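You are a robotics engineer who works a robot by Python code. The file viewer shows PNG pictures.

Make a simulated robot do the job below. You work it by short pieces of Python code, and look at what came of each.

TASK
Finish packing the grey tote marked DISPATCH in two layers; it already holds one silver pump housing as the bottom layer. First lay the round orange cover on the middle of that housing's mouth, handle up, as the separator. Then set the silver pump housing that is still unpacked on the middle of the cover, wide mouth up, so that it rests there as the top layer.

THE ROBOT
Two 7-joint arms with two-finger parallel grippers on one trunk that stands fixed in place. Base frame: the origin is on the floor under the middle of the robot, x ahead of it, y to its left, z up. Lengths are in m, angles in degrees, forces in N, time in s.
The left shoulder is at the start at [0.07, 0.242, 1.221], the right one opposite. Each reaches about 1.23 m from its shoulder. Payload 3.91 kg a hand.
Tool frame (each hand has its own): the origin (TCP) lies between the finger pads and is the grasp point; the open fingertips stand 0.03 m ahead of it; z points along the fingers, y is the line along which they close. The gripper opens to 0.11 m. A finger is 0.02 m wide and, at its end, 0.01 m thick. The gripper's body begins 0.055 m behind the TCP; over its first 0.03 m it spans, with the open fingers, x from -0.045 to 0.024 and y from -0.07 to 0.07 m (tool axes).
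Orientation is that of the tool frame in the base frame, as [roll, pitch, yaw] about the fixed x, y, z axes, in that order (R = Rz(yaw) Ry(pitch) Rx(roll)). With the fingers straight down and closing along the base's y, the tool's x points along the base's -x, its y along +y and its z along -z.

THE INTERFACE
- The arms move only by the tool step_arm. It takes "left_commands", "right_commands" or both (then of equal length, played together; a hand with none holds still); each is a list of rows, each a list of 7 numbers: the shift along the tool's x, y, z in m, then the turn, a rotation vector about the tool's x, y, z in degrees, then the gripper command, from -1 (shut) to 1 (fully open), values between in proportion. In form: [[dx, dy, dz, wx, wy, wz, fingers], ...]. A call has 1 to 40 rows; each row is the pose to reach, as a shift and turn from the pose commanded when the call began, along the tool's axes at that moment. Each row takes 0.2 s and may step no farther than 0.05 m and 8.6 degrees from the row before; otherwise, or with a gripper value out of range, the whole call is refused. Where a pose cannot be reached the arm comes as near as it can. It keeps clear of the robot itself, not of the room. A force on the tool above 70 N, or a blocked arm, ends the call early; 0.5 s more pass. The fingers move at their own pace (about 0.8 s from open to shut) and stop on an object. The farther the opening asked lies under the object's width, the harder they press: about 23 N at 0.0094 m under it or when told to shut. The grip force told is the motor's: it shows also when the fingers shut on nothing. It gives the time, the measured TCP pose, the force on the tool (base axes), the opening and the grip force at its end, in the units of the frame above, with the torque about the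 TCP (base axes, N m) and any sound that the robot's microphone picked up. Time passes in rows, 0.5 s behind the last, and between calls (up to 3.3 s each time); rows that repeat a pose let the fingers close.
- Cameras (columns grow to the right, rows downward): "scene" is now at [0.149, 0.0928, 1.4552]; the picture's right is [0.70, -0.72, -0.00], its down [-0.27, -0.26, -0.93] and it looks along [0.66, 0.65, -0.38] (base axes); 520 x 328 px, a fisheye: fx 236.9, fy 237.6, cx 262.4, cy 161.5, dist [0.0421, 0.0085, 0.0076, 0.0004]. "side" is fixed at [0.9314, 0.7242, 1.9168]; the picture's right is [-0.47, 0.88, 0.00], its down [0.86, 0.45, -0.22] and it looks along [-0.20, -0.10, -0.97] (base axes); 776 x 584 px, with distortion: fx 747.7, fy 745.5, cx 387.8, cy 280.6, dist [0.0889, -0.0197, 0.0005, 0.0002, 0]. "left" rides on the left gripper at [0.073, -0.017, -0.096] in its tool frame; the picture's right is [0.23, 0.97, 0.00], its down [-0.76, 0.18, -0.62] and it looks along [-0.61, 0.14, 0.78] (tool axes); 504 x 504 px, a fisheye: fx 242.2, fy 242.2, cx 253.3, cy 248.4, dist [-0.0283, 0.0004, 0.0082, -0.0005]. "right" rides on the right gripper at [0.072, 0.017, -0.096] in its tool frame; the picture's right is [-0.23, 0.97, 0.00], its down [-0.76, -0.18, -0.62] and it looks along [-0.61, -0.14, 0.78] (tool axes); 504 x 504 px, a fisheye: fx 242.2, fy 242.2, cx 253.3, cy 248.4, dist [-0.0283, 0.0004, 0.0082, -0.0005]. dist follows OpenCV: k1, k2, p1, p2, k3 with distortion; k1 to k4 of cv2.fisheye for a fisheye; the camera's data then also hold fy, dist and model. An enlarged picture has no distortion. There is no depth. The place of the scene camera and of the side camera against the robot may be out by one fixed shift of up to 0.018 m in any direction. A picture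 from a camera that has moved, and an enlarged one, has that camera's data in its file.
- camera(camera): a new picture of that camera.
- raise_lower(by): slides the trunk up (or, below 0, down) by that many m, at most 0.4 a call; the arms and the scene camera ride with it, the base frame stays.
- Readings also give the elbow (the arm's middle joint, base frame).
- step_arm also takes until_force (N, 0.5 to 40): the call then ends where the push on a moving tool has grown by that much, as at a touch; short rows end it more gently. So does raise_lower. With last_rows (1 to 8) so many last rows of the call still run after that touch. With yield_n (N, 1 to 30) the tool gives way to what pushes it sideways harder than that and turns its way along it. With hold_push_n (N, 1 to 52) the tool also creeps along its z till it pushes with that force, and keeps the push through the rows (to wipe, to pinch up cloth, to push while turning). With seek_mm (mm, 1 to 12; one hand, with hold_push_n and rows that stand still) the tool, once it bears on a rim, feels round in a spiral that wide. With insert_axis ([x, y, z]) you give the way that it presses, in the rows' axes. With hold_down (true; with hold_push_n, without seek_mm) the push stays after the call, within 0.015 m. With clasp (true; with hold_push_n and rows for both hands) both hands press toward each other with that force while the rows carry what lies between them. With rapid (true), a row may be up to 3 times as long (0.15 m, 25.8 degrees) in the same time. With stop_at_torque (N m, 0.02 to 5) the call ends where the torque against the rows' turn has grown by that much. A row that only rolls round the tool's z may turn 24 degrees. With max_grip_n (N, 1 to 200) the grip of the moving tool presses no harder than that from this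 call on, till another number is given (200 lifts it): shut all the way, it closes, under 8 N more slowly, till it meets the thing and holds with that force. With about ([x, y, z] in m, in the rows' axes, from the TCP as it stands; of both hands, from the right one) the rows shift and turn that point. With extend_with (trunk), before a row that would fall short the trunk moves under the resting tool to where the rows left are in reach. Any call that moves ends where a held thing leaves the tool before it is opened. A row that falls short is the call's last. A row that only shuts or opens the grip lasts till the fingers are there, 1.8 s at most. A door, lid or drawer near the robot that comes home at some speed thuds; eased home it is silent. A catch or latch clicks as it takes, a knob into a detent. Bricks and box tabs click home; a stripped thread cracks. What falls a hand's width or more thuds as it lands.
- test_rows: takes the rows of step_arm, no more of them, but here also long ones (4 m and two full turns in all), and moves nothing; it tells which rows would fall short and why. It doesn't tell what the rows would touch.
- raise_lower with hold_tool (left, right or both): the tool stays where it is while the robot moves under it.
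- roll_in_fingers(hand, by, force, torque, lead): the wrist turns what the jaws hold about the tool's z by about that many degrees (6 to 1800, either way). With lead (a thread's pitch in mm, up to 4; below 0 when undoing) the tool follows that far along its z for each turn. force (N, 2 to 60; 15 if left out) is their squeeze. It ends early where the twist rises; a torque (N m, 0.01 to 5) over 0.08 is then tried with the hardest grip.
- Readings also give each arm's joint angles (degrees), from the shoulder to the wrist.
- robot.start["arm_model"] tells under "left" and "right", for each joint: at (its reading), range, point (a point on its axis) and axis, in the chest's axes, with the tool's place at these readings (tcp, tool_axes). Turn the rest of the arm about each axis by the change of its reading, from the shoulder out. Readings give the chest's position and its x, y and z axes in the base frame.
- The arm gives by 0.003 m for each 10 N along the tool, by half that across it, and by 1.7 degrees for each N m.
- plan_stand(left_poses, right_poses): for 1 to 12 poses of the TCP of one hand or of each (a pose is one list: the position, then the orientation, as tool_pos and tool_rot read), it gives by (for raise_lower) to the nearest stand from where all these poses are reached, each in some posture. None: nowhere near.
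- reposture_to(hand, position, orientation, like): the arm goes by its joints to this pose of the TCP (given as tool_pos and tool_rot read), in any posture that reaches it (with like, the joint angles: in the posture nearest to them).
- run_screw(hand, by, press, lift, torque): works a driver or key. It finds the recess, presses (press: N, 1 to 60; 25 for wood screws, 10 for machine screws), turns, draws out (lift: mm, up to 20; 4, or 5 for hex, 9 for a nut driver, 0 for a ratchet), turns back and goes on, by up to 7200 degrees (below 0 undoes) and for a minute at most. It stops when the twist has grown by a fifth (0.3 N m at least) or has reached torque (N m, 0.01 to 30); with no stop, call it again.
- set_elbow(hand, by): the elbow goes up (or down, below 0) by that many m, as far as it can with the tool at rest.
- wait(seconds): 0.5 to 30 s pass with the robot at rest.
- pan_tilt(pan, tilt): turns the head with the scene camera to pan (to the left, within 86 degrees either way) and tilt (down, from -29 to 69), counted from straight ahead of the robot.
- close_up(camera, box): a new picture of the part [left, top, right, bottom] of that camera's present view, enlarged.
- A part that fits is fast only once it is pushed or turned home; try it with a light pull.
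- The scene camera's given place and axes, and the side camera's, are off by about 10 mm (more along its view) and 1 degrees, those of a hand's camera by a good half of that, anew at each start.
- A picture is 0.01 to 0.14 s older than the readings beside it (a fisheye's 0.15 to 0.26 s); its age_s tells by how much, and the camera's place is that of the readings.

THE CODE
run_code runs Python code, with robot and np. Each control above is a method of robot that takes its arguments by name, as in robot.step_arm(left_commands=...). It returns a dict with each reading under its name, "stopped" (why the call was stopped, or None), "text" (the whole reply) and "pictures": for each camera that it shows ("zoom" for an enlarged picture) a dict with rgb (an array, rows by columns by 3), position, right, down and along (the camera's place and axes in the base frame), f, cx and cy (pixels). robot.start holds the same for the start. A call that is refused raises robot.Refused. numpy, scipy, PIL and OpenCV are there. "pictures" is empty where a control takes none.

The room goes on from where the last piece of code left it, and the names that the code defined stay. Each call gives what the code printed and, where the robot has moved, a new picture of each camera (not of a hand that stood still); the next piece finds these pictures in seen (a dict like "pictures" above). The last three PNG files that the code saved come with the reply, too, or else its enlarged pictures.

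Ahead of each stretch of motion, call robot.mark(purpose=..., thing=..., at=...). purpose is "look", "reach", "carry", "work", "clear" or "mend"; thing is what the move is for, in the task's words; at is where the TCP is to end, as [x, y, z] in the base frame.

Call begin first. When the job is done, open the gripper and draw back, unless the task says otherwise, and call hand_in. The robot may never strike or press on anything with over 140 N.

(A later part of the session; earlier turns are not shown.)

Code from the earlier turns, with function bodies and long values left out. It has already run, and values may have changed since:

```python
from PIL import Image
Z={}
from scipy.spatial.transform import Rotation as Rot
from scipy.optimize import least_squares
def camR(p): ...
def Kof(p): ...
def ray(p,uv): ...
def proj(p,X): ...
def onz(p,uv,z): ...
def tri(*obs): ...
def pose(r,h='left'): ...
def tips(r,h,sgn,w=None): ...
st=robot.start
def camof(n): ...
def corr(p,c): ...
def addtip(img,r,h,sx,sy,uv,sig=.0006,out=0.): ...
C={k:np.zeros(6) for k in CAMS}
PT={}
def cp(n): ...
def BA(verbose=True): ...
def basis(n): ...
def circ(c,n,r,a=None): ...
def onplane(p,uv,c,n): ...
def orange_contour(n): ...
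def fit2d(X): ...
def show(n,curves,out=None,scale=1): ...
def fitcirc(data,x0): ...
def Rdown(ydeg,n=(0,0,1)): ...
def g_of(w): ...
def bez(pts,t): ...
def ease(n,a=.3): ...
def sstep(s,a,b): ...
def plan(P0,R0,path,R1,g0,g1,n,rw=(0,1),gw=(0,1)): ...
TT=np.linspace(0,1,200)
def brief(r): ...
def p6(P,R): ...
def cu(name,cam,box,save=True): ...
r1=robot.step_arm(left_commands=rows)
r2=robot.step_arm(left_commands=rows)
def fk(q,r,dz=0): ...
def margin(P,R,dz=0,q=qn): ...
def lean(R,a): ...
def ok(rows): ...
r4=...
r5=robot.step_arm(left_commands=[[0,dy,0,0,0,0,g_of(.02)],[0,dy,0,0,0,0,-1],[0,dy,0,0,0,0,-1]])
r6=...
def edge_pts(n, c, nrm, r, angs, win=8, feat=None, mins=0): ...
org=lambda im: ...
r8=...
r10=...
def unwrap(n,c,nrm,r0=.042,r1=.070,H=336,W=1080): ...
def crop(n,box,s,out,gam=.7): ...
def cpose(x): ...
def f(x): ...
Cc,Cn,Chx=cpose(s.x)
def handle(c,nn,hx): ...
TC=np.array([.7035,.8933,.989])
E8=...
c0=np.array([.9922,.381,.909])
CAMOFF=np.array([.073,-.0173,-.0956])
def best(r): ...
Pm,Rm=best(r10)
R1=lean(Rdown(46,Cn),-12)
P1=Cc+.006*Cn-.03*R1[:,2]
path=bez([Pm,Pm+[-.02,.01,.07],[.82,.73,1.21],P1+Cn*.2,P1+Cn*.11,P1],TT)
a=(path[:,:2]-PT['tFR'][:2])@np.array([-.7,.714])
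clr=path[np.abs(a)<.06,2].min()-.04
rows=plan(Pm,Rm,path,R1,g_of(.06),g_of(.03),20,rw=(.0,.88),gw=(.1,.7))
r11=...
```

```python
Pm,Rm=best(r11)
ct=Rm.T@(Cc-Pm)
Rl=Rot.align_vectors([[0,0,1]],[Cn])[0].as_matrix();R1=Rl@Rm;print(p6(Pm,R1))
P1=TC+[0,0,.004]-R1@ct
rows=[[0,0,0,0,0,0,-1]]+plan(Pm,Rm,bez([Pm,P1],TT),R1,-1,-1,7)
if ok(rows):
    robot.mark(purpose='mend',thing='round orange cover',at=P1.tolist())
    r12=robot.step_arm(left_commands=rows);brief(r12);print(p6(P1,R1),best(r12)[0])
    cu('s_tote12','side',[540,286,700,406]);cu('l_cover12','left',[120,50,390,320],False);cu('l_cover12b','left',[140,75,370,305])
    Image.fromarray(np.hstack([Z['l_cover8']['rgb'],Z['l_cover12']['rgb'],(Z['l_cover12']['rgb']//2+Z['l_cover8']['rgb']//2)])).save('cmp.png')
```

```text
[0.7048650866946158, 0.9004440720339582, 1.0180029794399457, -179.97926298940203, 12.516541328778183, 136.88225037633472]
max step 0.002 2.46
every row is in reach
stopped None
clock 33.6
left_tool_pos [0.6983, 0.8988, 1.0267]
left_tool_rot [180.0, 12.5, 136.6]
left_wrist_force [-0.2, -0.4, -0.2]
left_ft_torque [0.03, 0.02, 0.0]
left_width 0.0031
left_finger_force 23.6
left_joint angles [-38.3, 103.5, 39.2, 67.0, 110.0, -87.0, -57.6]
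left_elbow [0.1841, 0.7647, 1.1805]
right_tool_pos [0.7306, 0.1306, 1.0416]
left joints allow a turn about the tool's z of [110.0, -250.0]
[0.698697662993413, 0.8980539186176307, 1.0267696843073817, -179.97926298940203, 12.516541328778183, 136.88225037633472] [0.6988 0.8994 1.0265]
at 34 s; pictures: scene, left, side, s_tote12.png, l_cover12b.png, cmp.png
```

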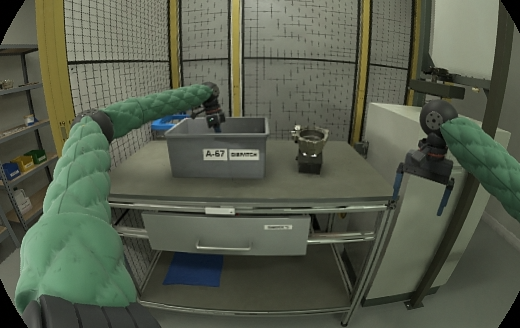

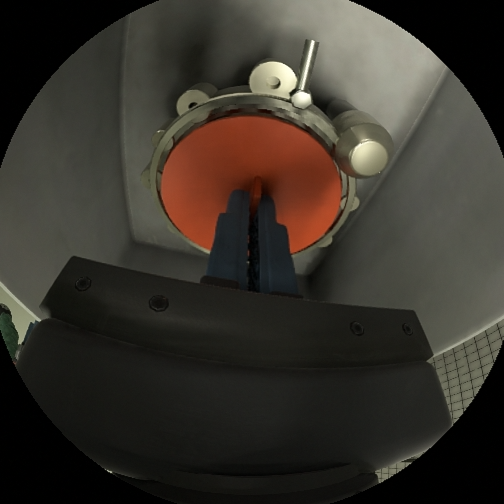

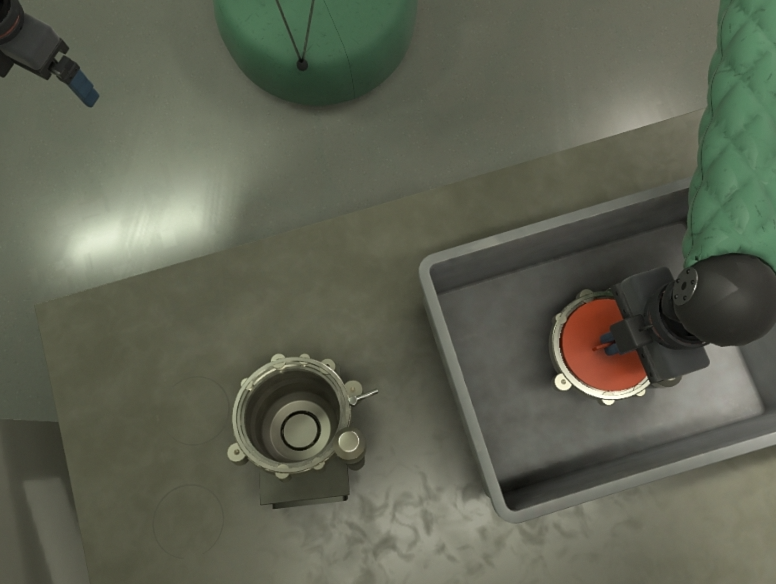

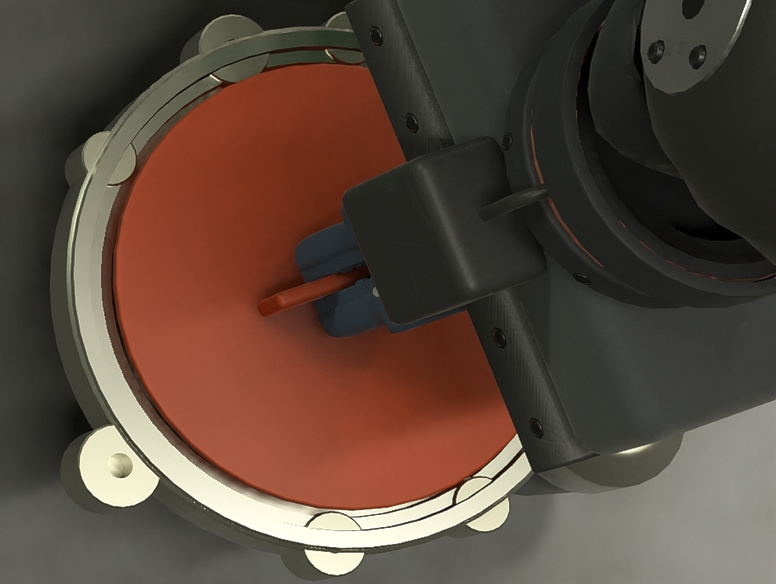

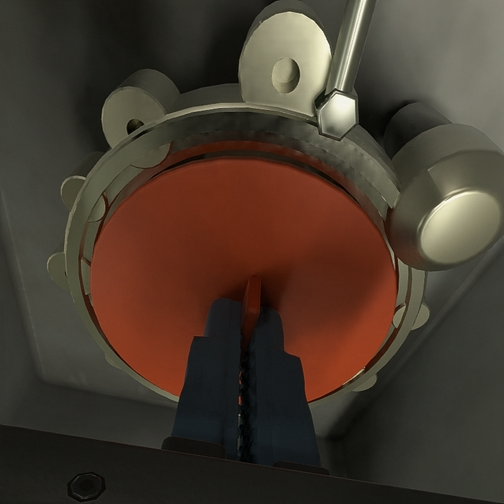

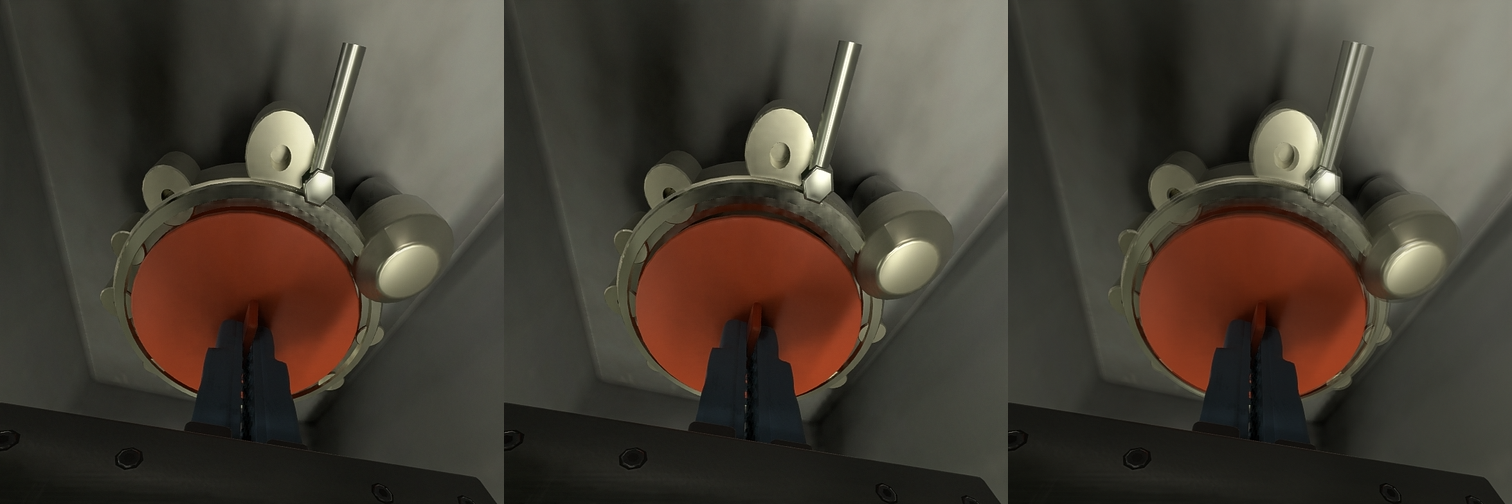

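```python
red=lambda im:im[...,0]-im[...,1]
def local_cam(n,obs,rimpts):
    # shift of the hand camera against the packed housing, from its rim and known points
    base=cp(n)
    def f(x):
        p=corr(base,x);r=list((np.linalg.norm(onz(p,rimpts,TC[2])-TC,axis=1)-.0650)*1000/.25)
        for X,uv in obs: r+=list((proj(p,X)[0]-uv)/1.)
        return r+list(x[:3]/.003)+list(x[3:]/.005)
    s=least_squares(f,np.zeros(6),x_scale=.001);print('cam shift',(s.x*1000).round(1),np.abs(s.fun).max().round(1));return corr(base,s.x)
L2=onz(cp('s_tote2'),(590,174),.988);L3=onz(cp('s_tote2'),(461,68),.988)
def cover_fit(ns,nl,pl,c0,n0=np.array([0,0,1.]),As=np.arange(-150,62,3),Al=np.arange(0,268,3)):
    save=Z[nl];c,nn=c0.copy(),n0.copy();Cl=C['left'];C['left']=np.zeros(6);Z[nl]=pl
    try:
        for w in (8,4):
            Es=edge_pts(ns,c,nn,.0555,As,w,red,3);El=edge_pts(nl,c,nn,.0555,Al,w*.6,red,3)
            def f(x):
                m=np.array([x[3],x[4],1]);m/=np.linalg.norm(m)
                return np.r_[np.concatenate([(np.linalg.norm(onplane(cp(k),E,x[:3],m)-x[:3],axis=1)-x[5])*1000/.25 for k,E in((ns,Es),(nl,El))]),(x[5]-.0556)/.00005]
            s=least_squares(f,[*c,nn[0],nn[1],.0555],x_scale=.001,loss='soft_l1');c=s.x[:3];nn=np.array([s.x[3],s.x[4],1]);nn/=np.linalg.norm(nn)
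        print('cover - rim centre (mm)',((c-TC)*1000).round(2),'normal',nn,'r',s.x[5],'rms',s.fun.std()*.25)
        show(nl,[circ(c,nn,s.x[5]),circ(TC,[0,0,1],.065),circ(TC,[0,0,1],.0607)],scale=2)
        Image.fromarray(np.vstack([unwrap(k,TC,[0,0,1],.048,.068,240) for k in(ns,nl)])).save('unw.png')
    finally: C['left']=Cl;Z[nl]=save
    return c,nn
pl=local_cam('l_cover12b',[(L2,(286,75)),(L3,(137,129))],[(65,245),(75,202),(108,151),(170,115),(225,104),(280,109),(425,285),(405,350),(81,328)])
c12,n12=cover_fit('s_tote12','l_cover12b',pl,TC+[0,0,.003])
```

```text
cam shift [-2.1  2.1  2.7 21.1 -2.9 -7.6] 5.0
cover - rim centre (mm) [0.07 0.09 1.77] normal [-0.0059  0.0342  0.9994] r 0.05532347424348037 rms 0.3244172623396045
at 34 s; pictures: l_cover12b_ov.png, unw.png
```

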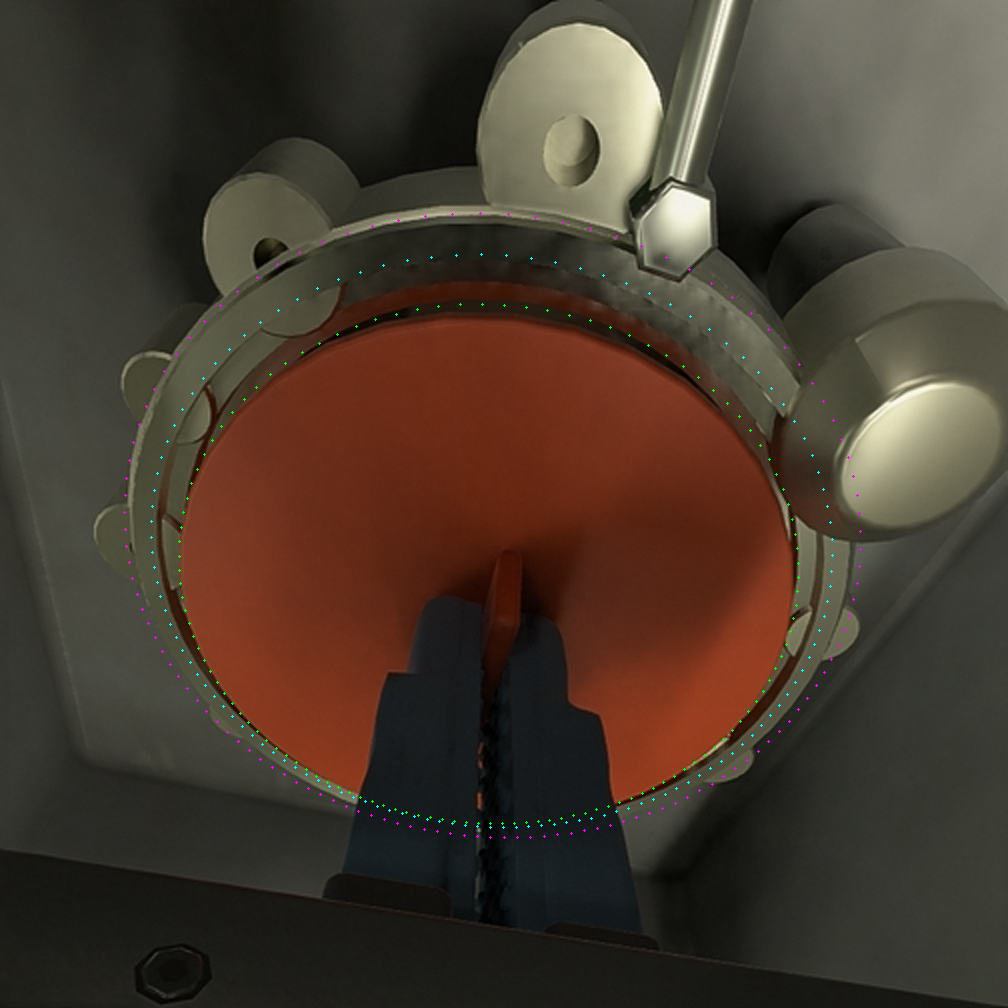

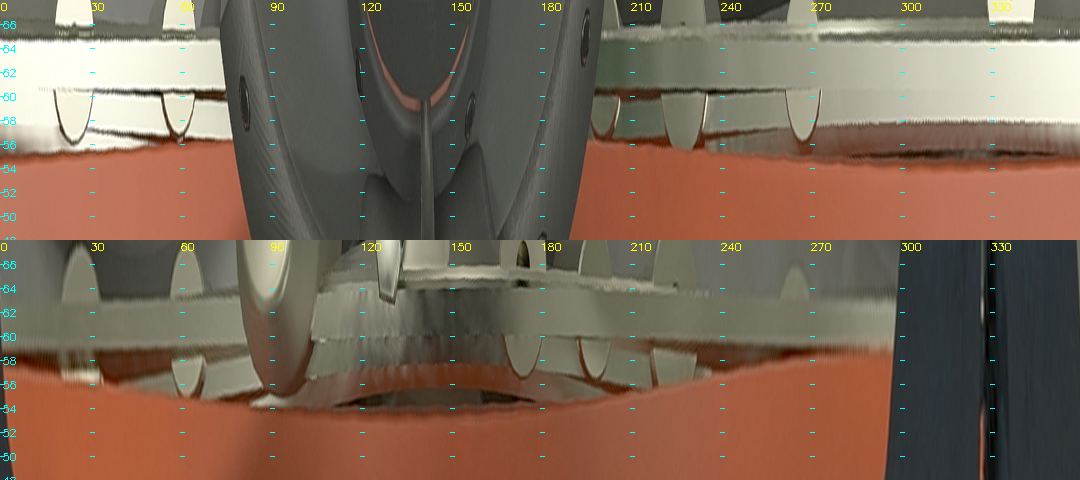

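```python
P12,R12=best(r12)
rows=[[*map(float,R12.T@np.array([0,0,-.00125*(i+1)])),0,0,0,-1] for i in range(26)]
robot.mark(purpose='mend',thing='round orange cover',at=(P12-[0,0,.01]).tolist())
r13=robot.step_arm(left_commands=rows,until_force=4);brief(r13)
P13,R13=best(r13);print('moved',(P13-P12)*1000)
cu('s_tote13','side',[540,286,700,406]);cu('l_cover13b','left',[140,75,370,305])
Image.fromarray(np.vstack([unwrap(k,TC,[0,0,1],.048,.068,240) for k in('s_tote12','s_tote13','l_cover13b')])).save('unw.png')
```

```text
stopped stopped in row 6 (left hand): the force on the tool changed by as much as was asked; the commanded pose now lies on the row's line, as far along as the tool got
clock 35.4
left_tool_pos [0.6998, 0.8976, 1.0234]
left_tool_rot [-179.8, 12.4, 136.5]
left_wrist_force [0.9, -0.4, 2.3]
left_ft_torque [-0.1, 0.06, -0.03]
left_width 0.0031
left_finger_force 23.0
left_joint angles [-38.5, 103.5, 39.1, 67.0, 110.2, -86.8, -57.6]
left_elbow [0.1836, 0.7625, 1.1822]
right_tool_pos [0.7307, 0.1306, 1.0415]
stopped in row 6 (left hand) the force on the tool changed by as much as was asked; the commanded pose now lies on the row's line, as far along as the tool got
left joints allow a turn about the tool's z of [110.0, -250.0]
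moved [ 0.6964 -1.7475 -3.1594]
at 35 s; pictures: scene, left, side, s_tote13.png, l_cover13b.png, unw.png
```

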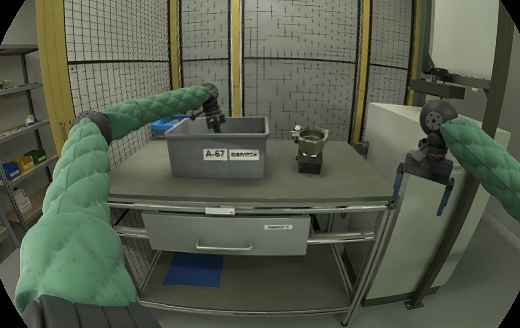

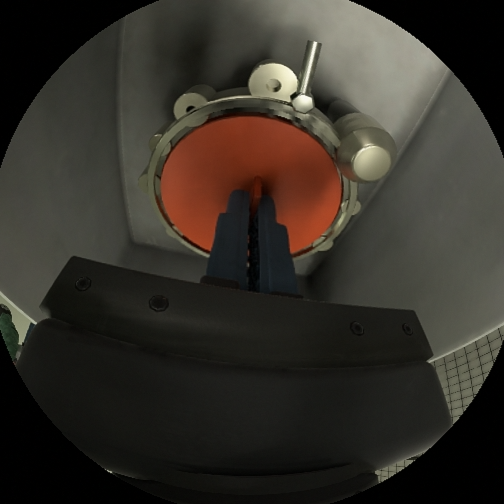

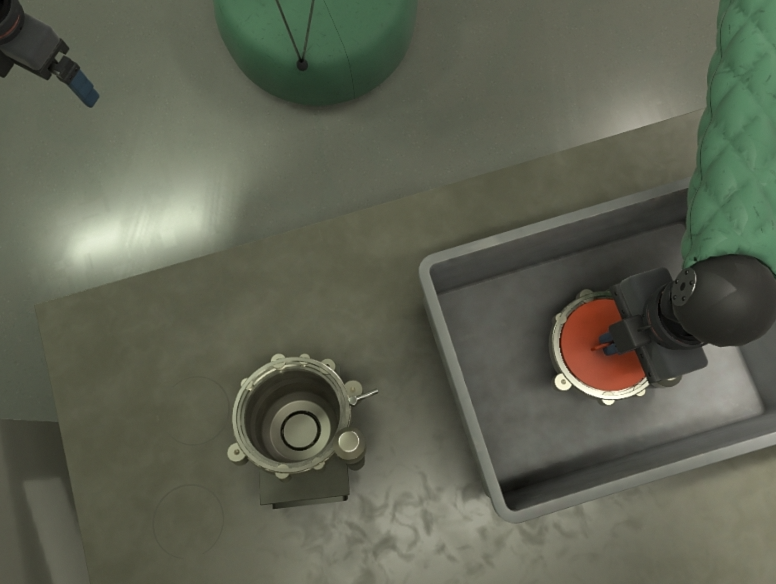

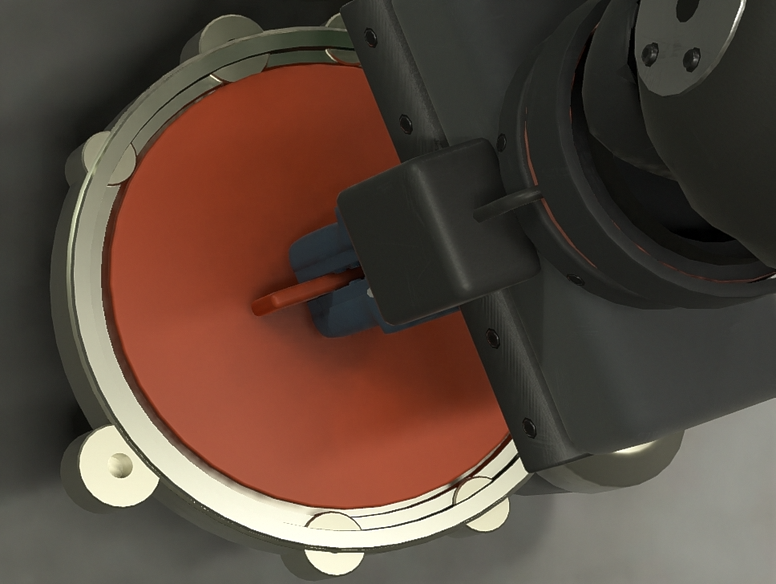

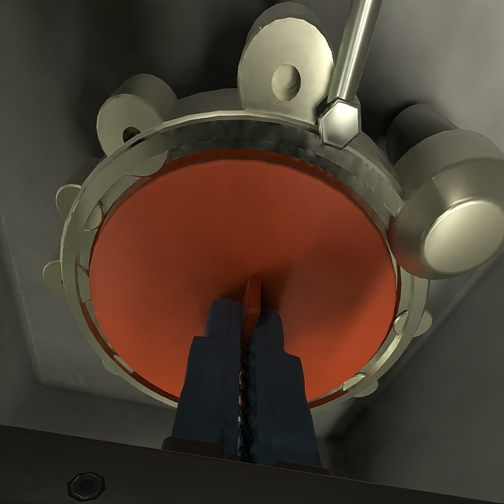

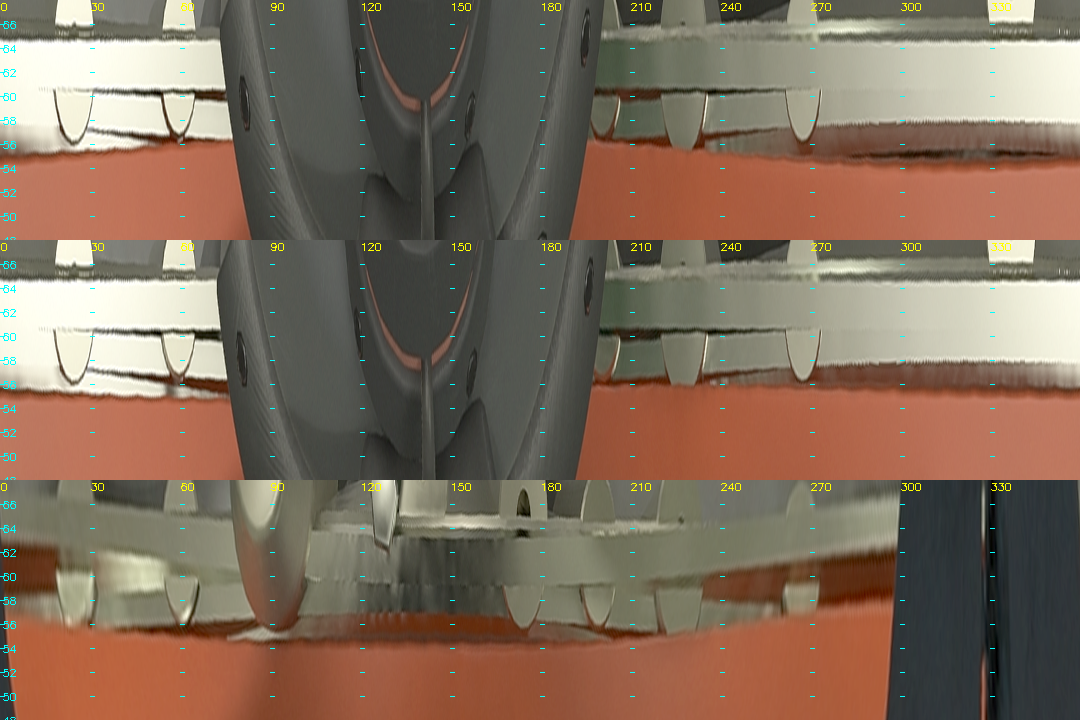

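```python
def u(a): return np.array([np.cos(np.radians(a)),np.sin(np.radians(a)),0])
def rel_rows(P,R,piv,steps,g=-1):
    out=[]
    for d,w in steps:
        Q=Rot.from_rotvec(w,degrees=True).as_matrix();dp=piv+d+Q@(P-piv)-P
        out.append([*map(float,R.T@dp),*map(float,R.T@np.array(w,float)),g])
    return out
piv=TC+.055*u(228)
steps=[(u(52)*.0014*min(1,s/5),u(138)*1.5*min(1,s/3)) for s in (1,2,3,4,5,5,5)]
robot.mark(purpose='mend',thing='round orange cover',at=(P13-[0,0,.007]).tolist())
r14=robot.step_arm(left_commands=rel_rows(P13,R13,piv,steps));brief(r14)
P14,R14=best(r14);print('moved',(P14-P13)*1000)
cu('s_tote14','side',[540,286,700,406]);cu('l_cover14b','left',[140,75,370,305])
Image.fromarray(np.vstack([unwrap(k,TC,[0,0,1],.048,.068,240) for k in('s_tote13','s_tote14','l_cover14b')])).save('unw.png')
```

```text
stopped None
clock 36.8
left_tool_pos [0.6997, 0.9006, 1.0214]
left_tool_rot [-178.4, 12.3, 136.8]
left_wrist_force [0.3, -0.6, -0.1]
left_ft_torque [-0.06, 0.06, 0.0]
left_width 0.0031
left_finger_force 22.9
left_joint angles [-39.4, 104.3, 39.0, 65.7, 111.8, -87.6, -58.3]
left_elbow [0.1903, 0.76, 1.1826]
right_tool_pos [0.7307, 0.1307, 1.0416]
right_mean force [0.28, 0.17, 0.04]
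left_mean force [0.29, -0.75, 1.66]
left joints allow a turn about the tool's z of [110.0, -250.0]
moved [ 0.4115  2.37   -1.9186]
at 37 s; pictures: scene, side, s_tote14.png, l_cover14b.png, unw.png
```

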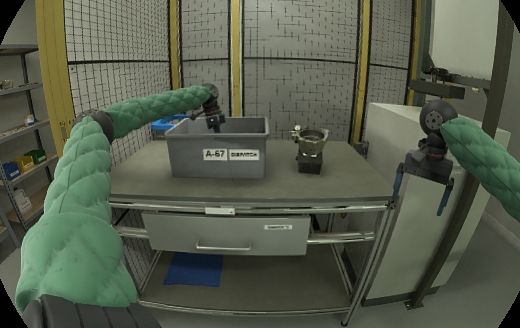

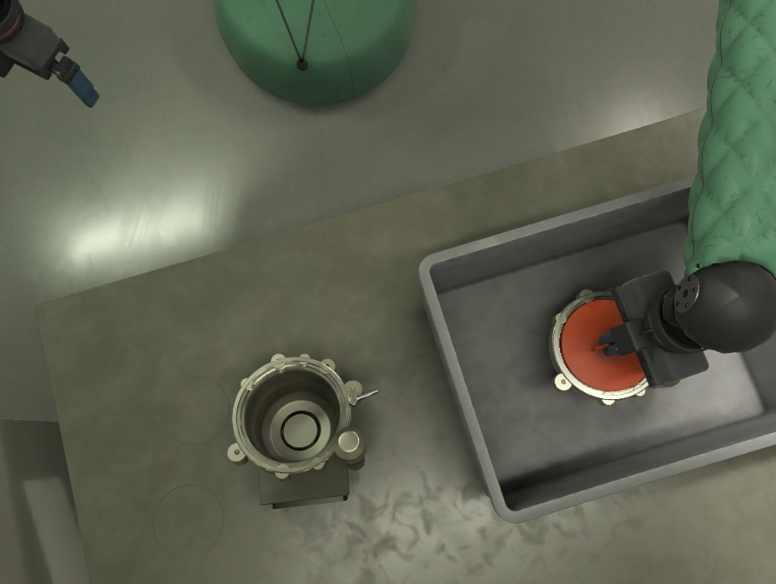

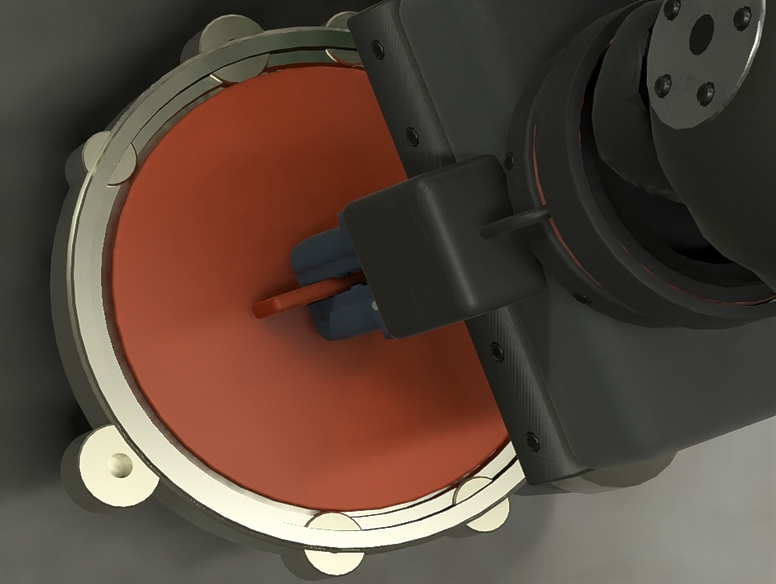

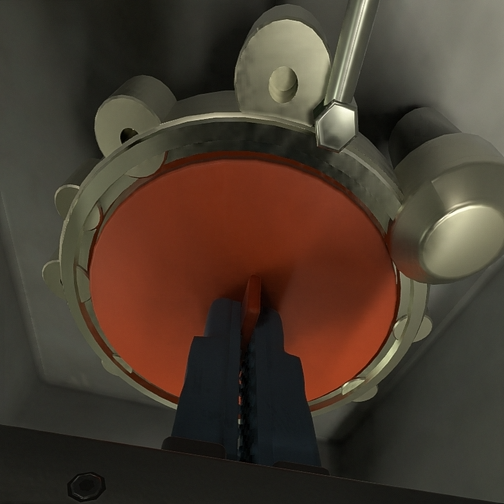

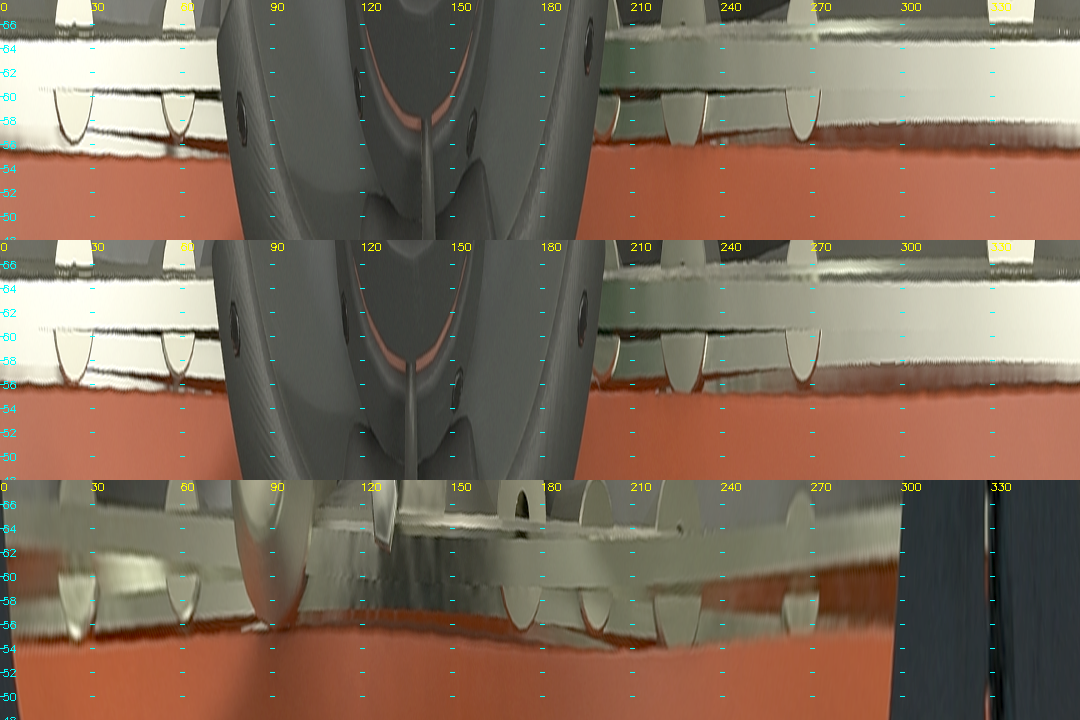

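```python
steps=[(u(80)*.0008*min(1,s/2)+np.array([0,0,-.0008*s]),-u(138)*1.5*min(1,s/6)) for s in range(1,13)]
robot.mark(purpose='mend',thing='round orange cover',at=(P14-[0,0,.0055]).tolist())
r15=robot.step_arm(left_commands=rel_rows(P14,R14,TC,steps),until_force=9);brief(r15)
P15,R15=best(r15);print('moved',(P15-P14)*1000)
cu('s_tote15','side',[540,286,700,406]);cu('l_cover15b','left',[140,75,370,305])
Image.fromarray(np.vstack([unwrap(k,TC,[0,0,1],.048,.068,240) for k in('s_tote14','s_tote15','l_cover15b')])).save('unw.png')
```

```text
stopped stopped in row 8 (left hand): the force on the tool changed by as much as was asked; the commanded pose now lies on the row's line, as far along as the tool got
clock 38.9
left_tool_pos [0.6995, 0.9006, 1.0213]
left_tool_rot [-179.2, 12.7, 136.5]
left_wrist_force [-0.5, -4.5, 1.2]
left_ft_torque [-0.28, 0.15, 0.0]
left_width 0.0031
left_finger_force 23.4
left_joint angles [-39.1, 103.9, 38.9, 66.1, 111.3, -86.9, -58.3]
left_elbow [0.1897, 0.7621, 1.1821]
right_tool_pos [0.7307, 0.1305, 1.0416]
stopped in row 8 (left hand) the force on the tool changed by as much as was asked; the commanded pose now lies on the row's line, as far along as the tool got
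left joints allow a turn about the tool's z of [110.0, -250.0]
moved [ 0.0543 -0.0364  0.1755]
at 39 s; pictures: scene, side, s_tote15.png, l_cover15b.png, unw.png
```

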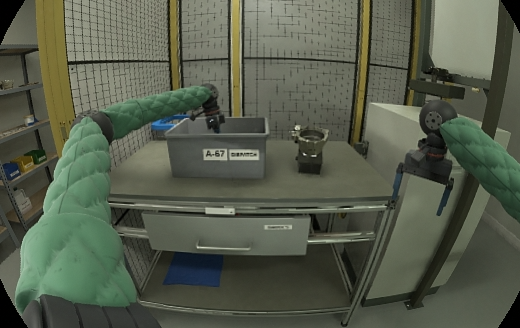

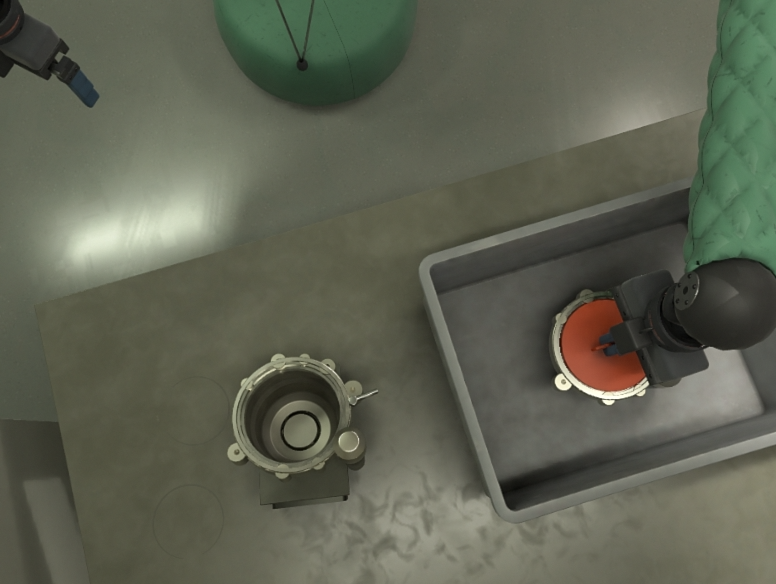

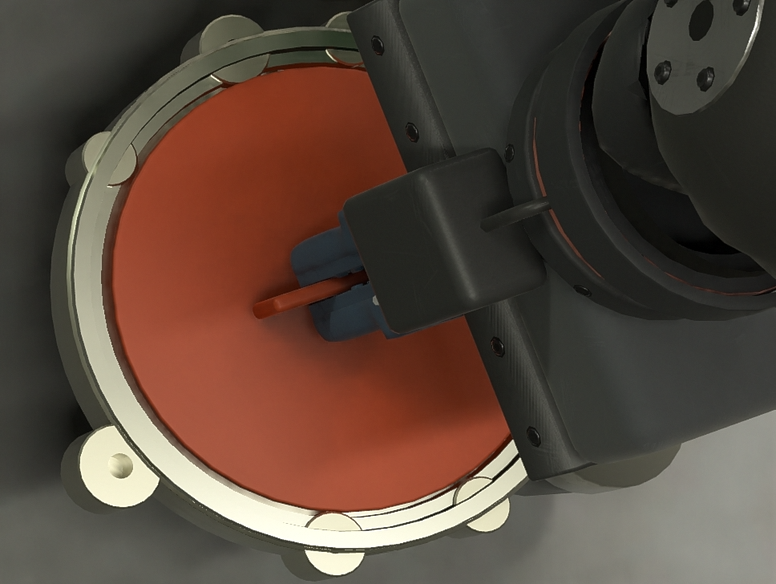

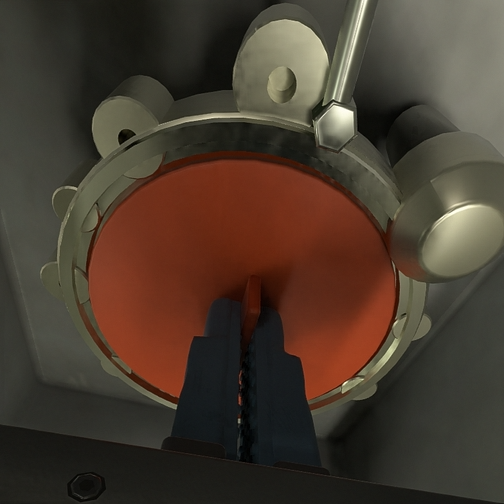

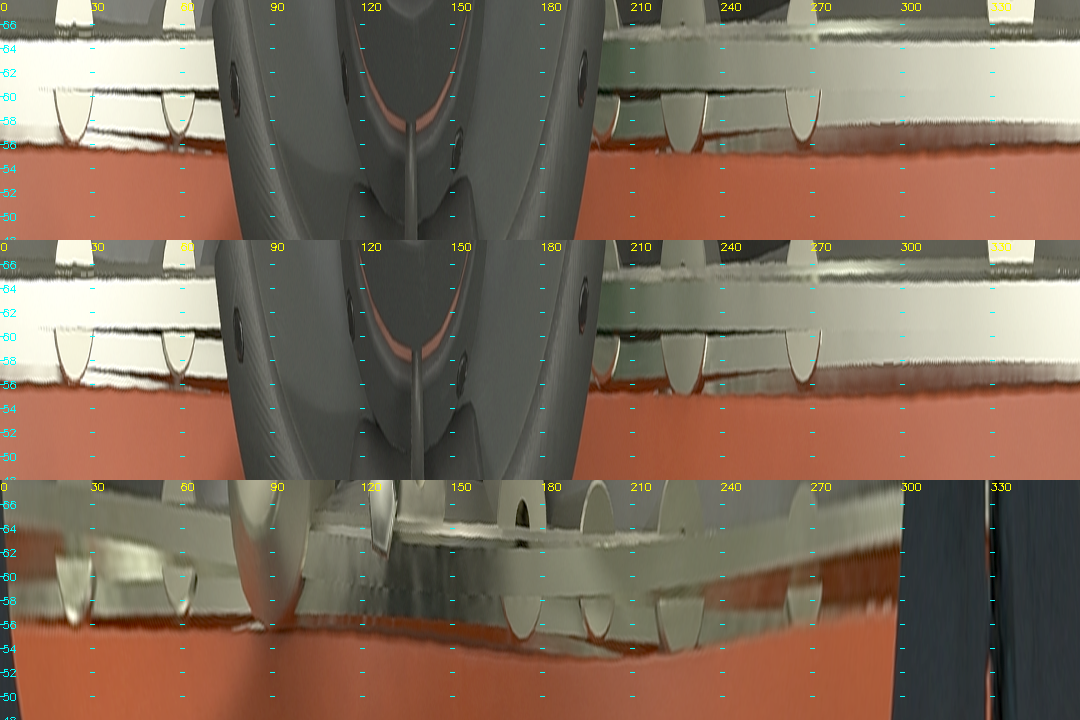

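```python
piv=TC+.055*u(228)-[0,0,.001]
steps=[(u(45)*.0005*min(1,s/6)+np.array([0,0,-.0008*max(0,s-7)]),u(140)*5.5*min(1,s/7)) for s in range(1,19)]
robot.mark(purpose='mend',thing='round orange cover',at=(P15-[0,0,.008]).tolist())
r16=robot.step_arm(left_commands=rel_rows(P15,R15,piv,steps),until_force=7);brief(r16)
P16,R16=best(r16);print('moved',(P16-P15)*1000)
cu('s_tote16','side',[540,286,700,406]);cu('l_cover16b','left',[140,75,370,305])
Image.fromarray(np.vstack([unwrap(k,TC,[0,0,1],.048,.068,240) for k in('s_tote15','s_tote16','l_cover16b')])).save('unw.png')
```

```text
stopped stopped in row 7 (left hand): the force on the tool changed by as much as was asked; the commanded pose now lies on the row's line, as far along as the tool got
clock 40.8
left_tool_pos [0.7011, 0.9015, 1.0198]
left_tool_rot [-175.2, 12.9, 137.5]
left_wrist_force [1.2, -1.8, 1.4]
left_ft_torque [-0.12, 0.02, 0.02]
left_width 0.0031
left_finger_force 23.0
left_joint angles [-41.4, 105.6, 38.9, 62.9, 115.4, -89.1, -59.8]
left_elbow [0.2034, 0.7565, 1.1878]
right_tool_pos [0.7309, 0.1306, 1.0415]
stopped in row 7 (left hand) the force on the tool changed by as much as was asked; the commanded pose now lies on the row's line, as far along as the tool got
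left joints allow a turn about the tool's z of [110.0, -240.0]
moved [ 1.4979  1.2978 -2.4677]
at 41 s; pictures: scene, left, side, s_tote16.png, l_cover16b.png, unw.png
```

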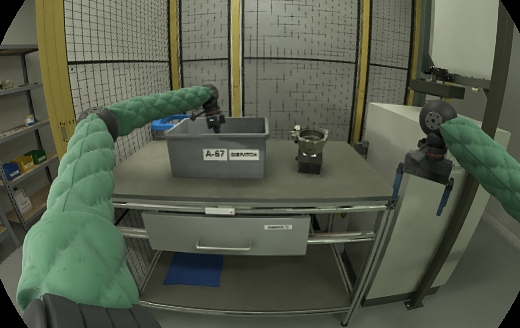

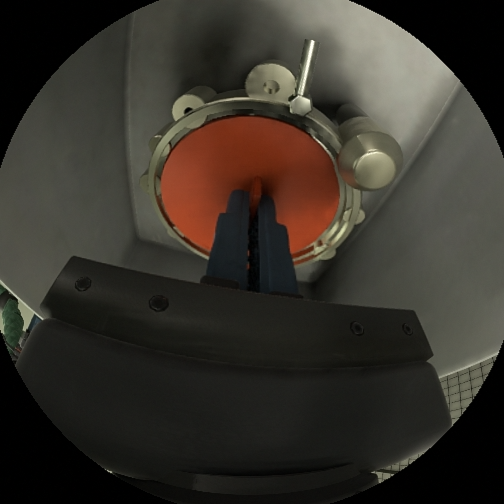

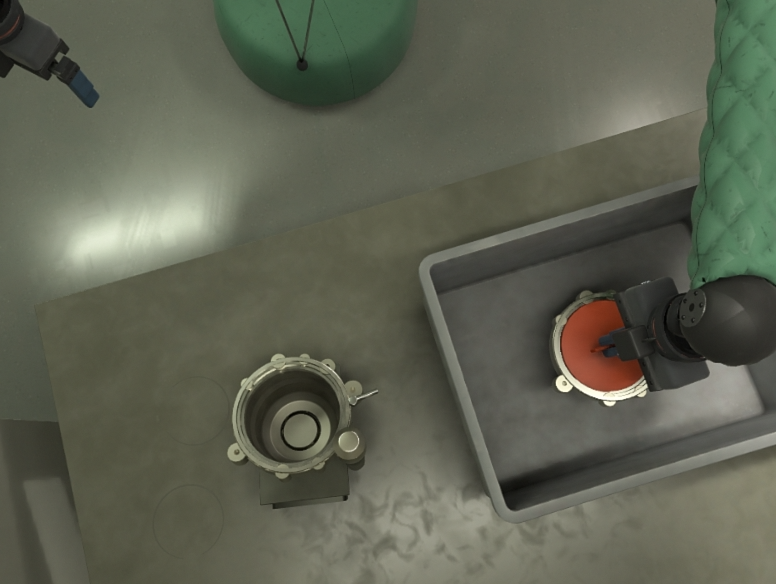

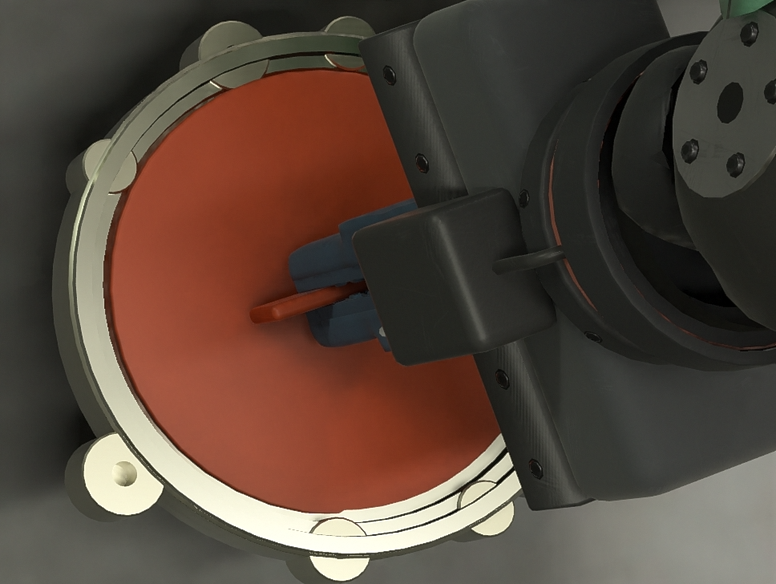

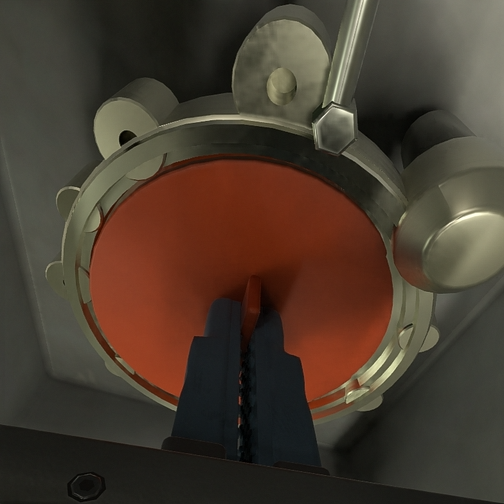

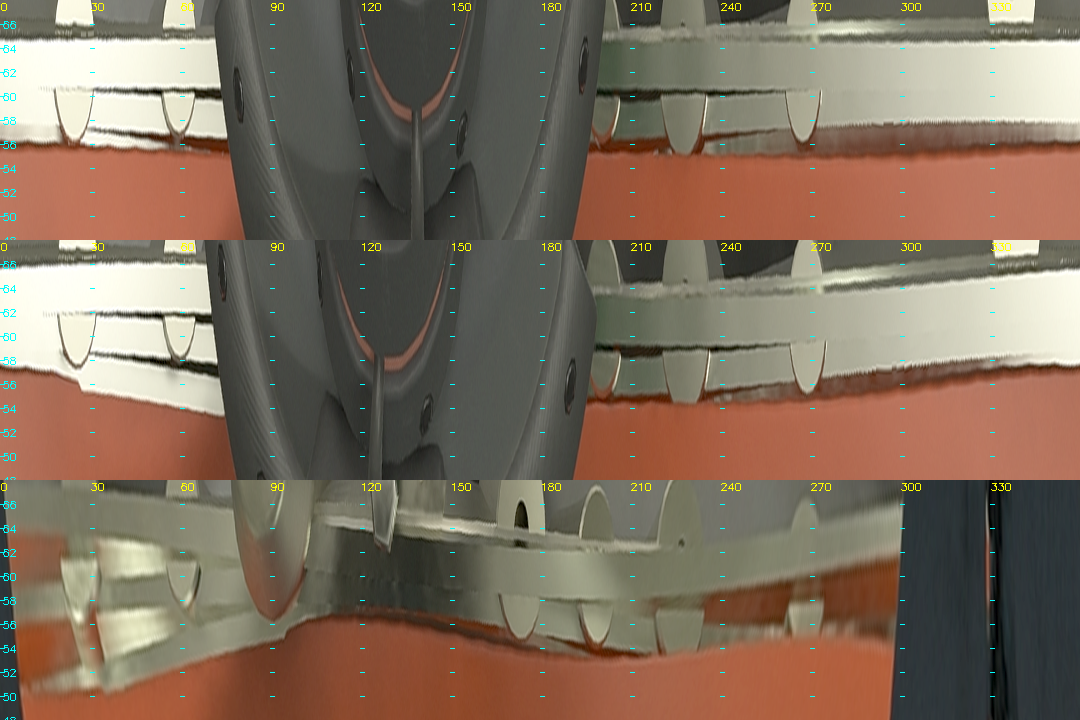

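```python
def ft(n=12):
    A=[]
    for i in range(n):
        r=robot.camera(camera='left');A.append(list(r['left_wrist_force'])+list(r['left_ft_torque']))
    A=np.array(A);print('clock',r['clock'],'F/T',A.mean(0),'sd',A.std(0));return A.mean(0)
try: ft()
except Exception as e: print('no readings',e)
cu('s_a16','side',[562,286,692,384],False);cu('s_b16','side',[545,330,675,428],False)
cu('l_a16','left',[135,100,235,200],False);cu('l_b16','left',[135,150,235,250],False);cu('l_c16','left',[280,165,380,275],False);cu('l_d16','left',[290,100,390,200],False)
Image.fromarray(np.vstack([np.hstack([crop(k,(0,0,504,504),1.3,None,.6) for k in ks]) for ks in (('l_a16','l_d16'),('l_b16','l_c16'))])).save('e16.png')
ims=[]
for k in ('s_tote2','s_tote13','s_tote15','s_tote16'):
    ims.append(np.hstack([crop(k,(180,30,300,110),3.5,None),crop(k,(275,480,395,560),3.5,None),crop(k,(420,440,540,520),3.5,None)]))
Image.fromarray(np.vstack(ims)).save('lugs.png')
```

```text
no readings 'left_wrist_force'
at 41 s; pictures: e16.png, lugs.png
```

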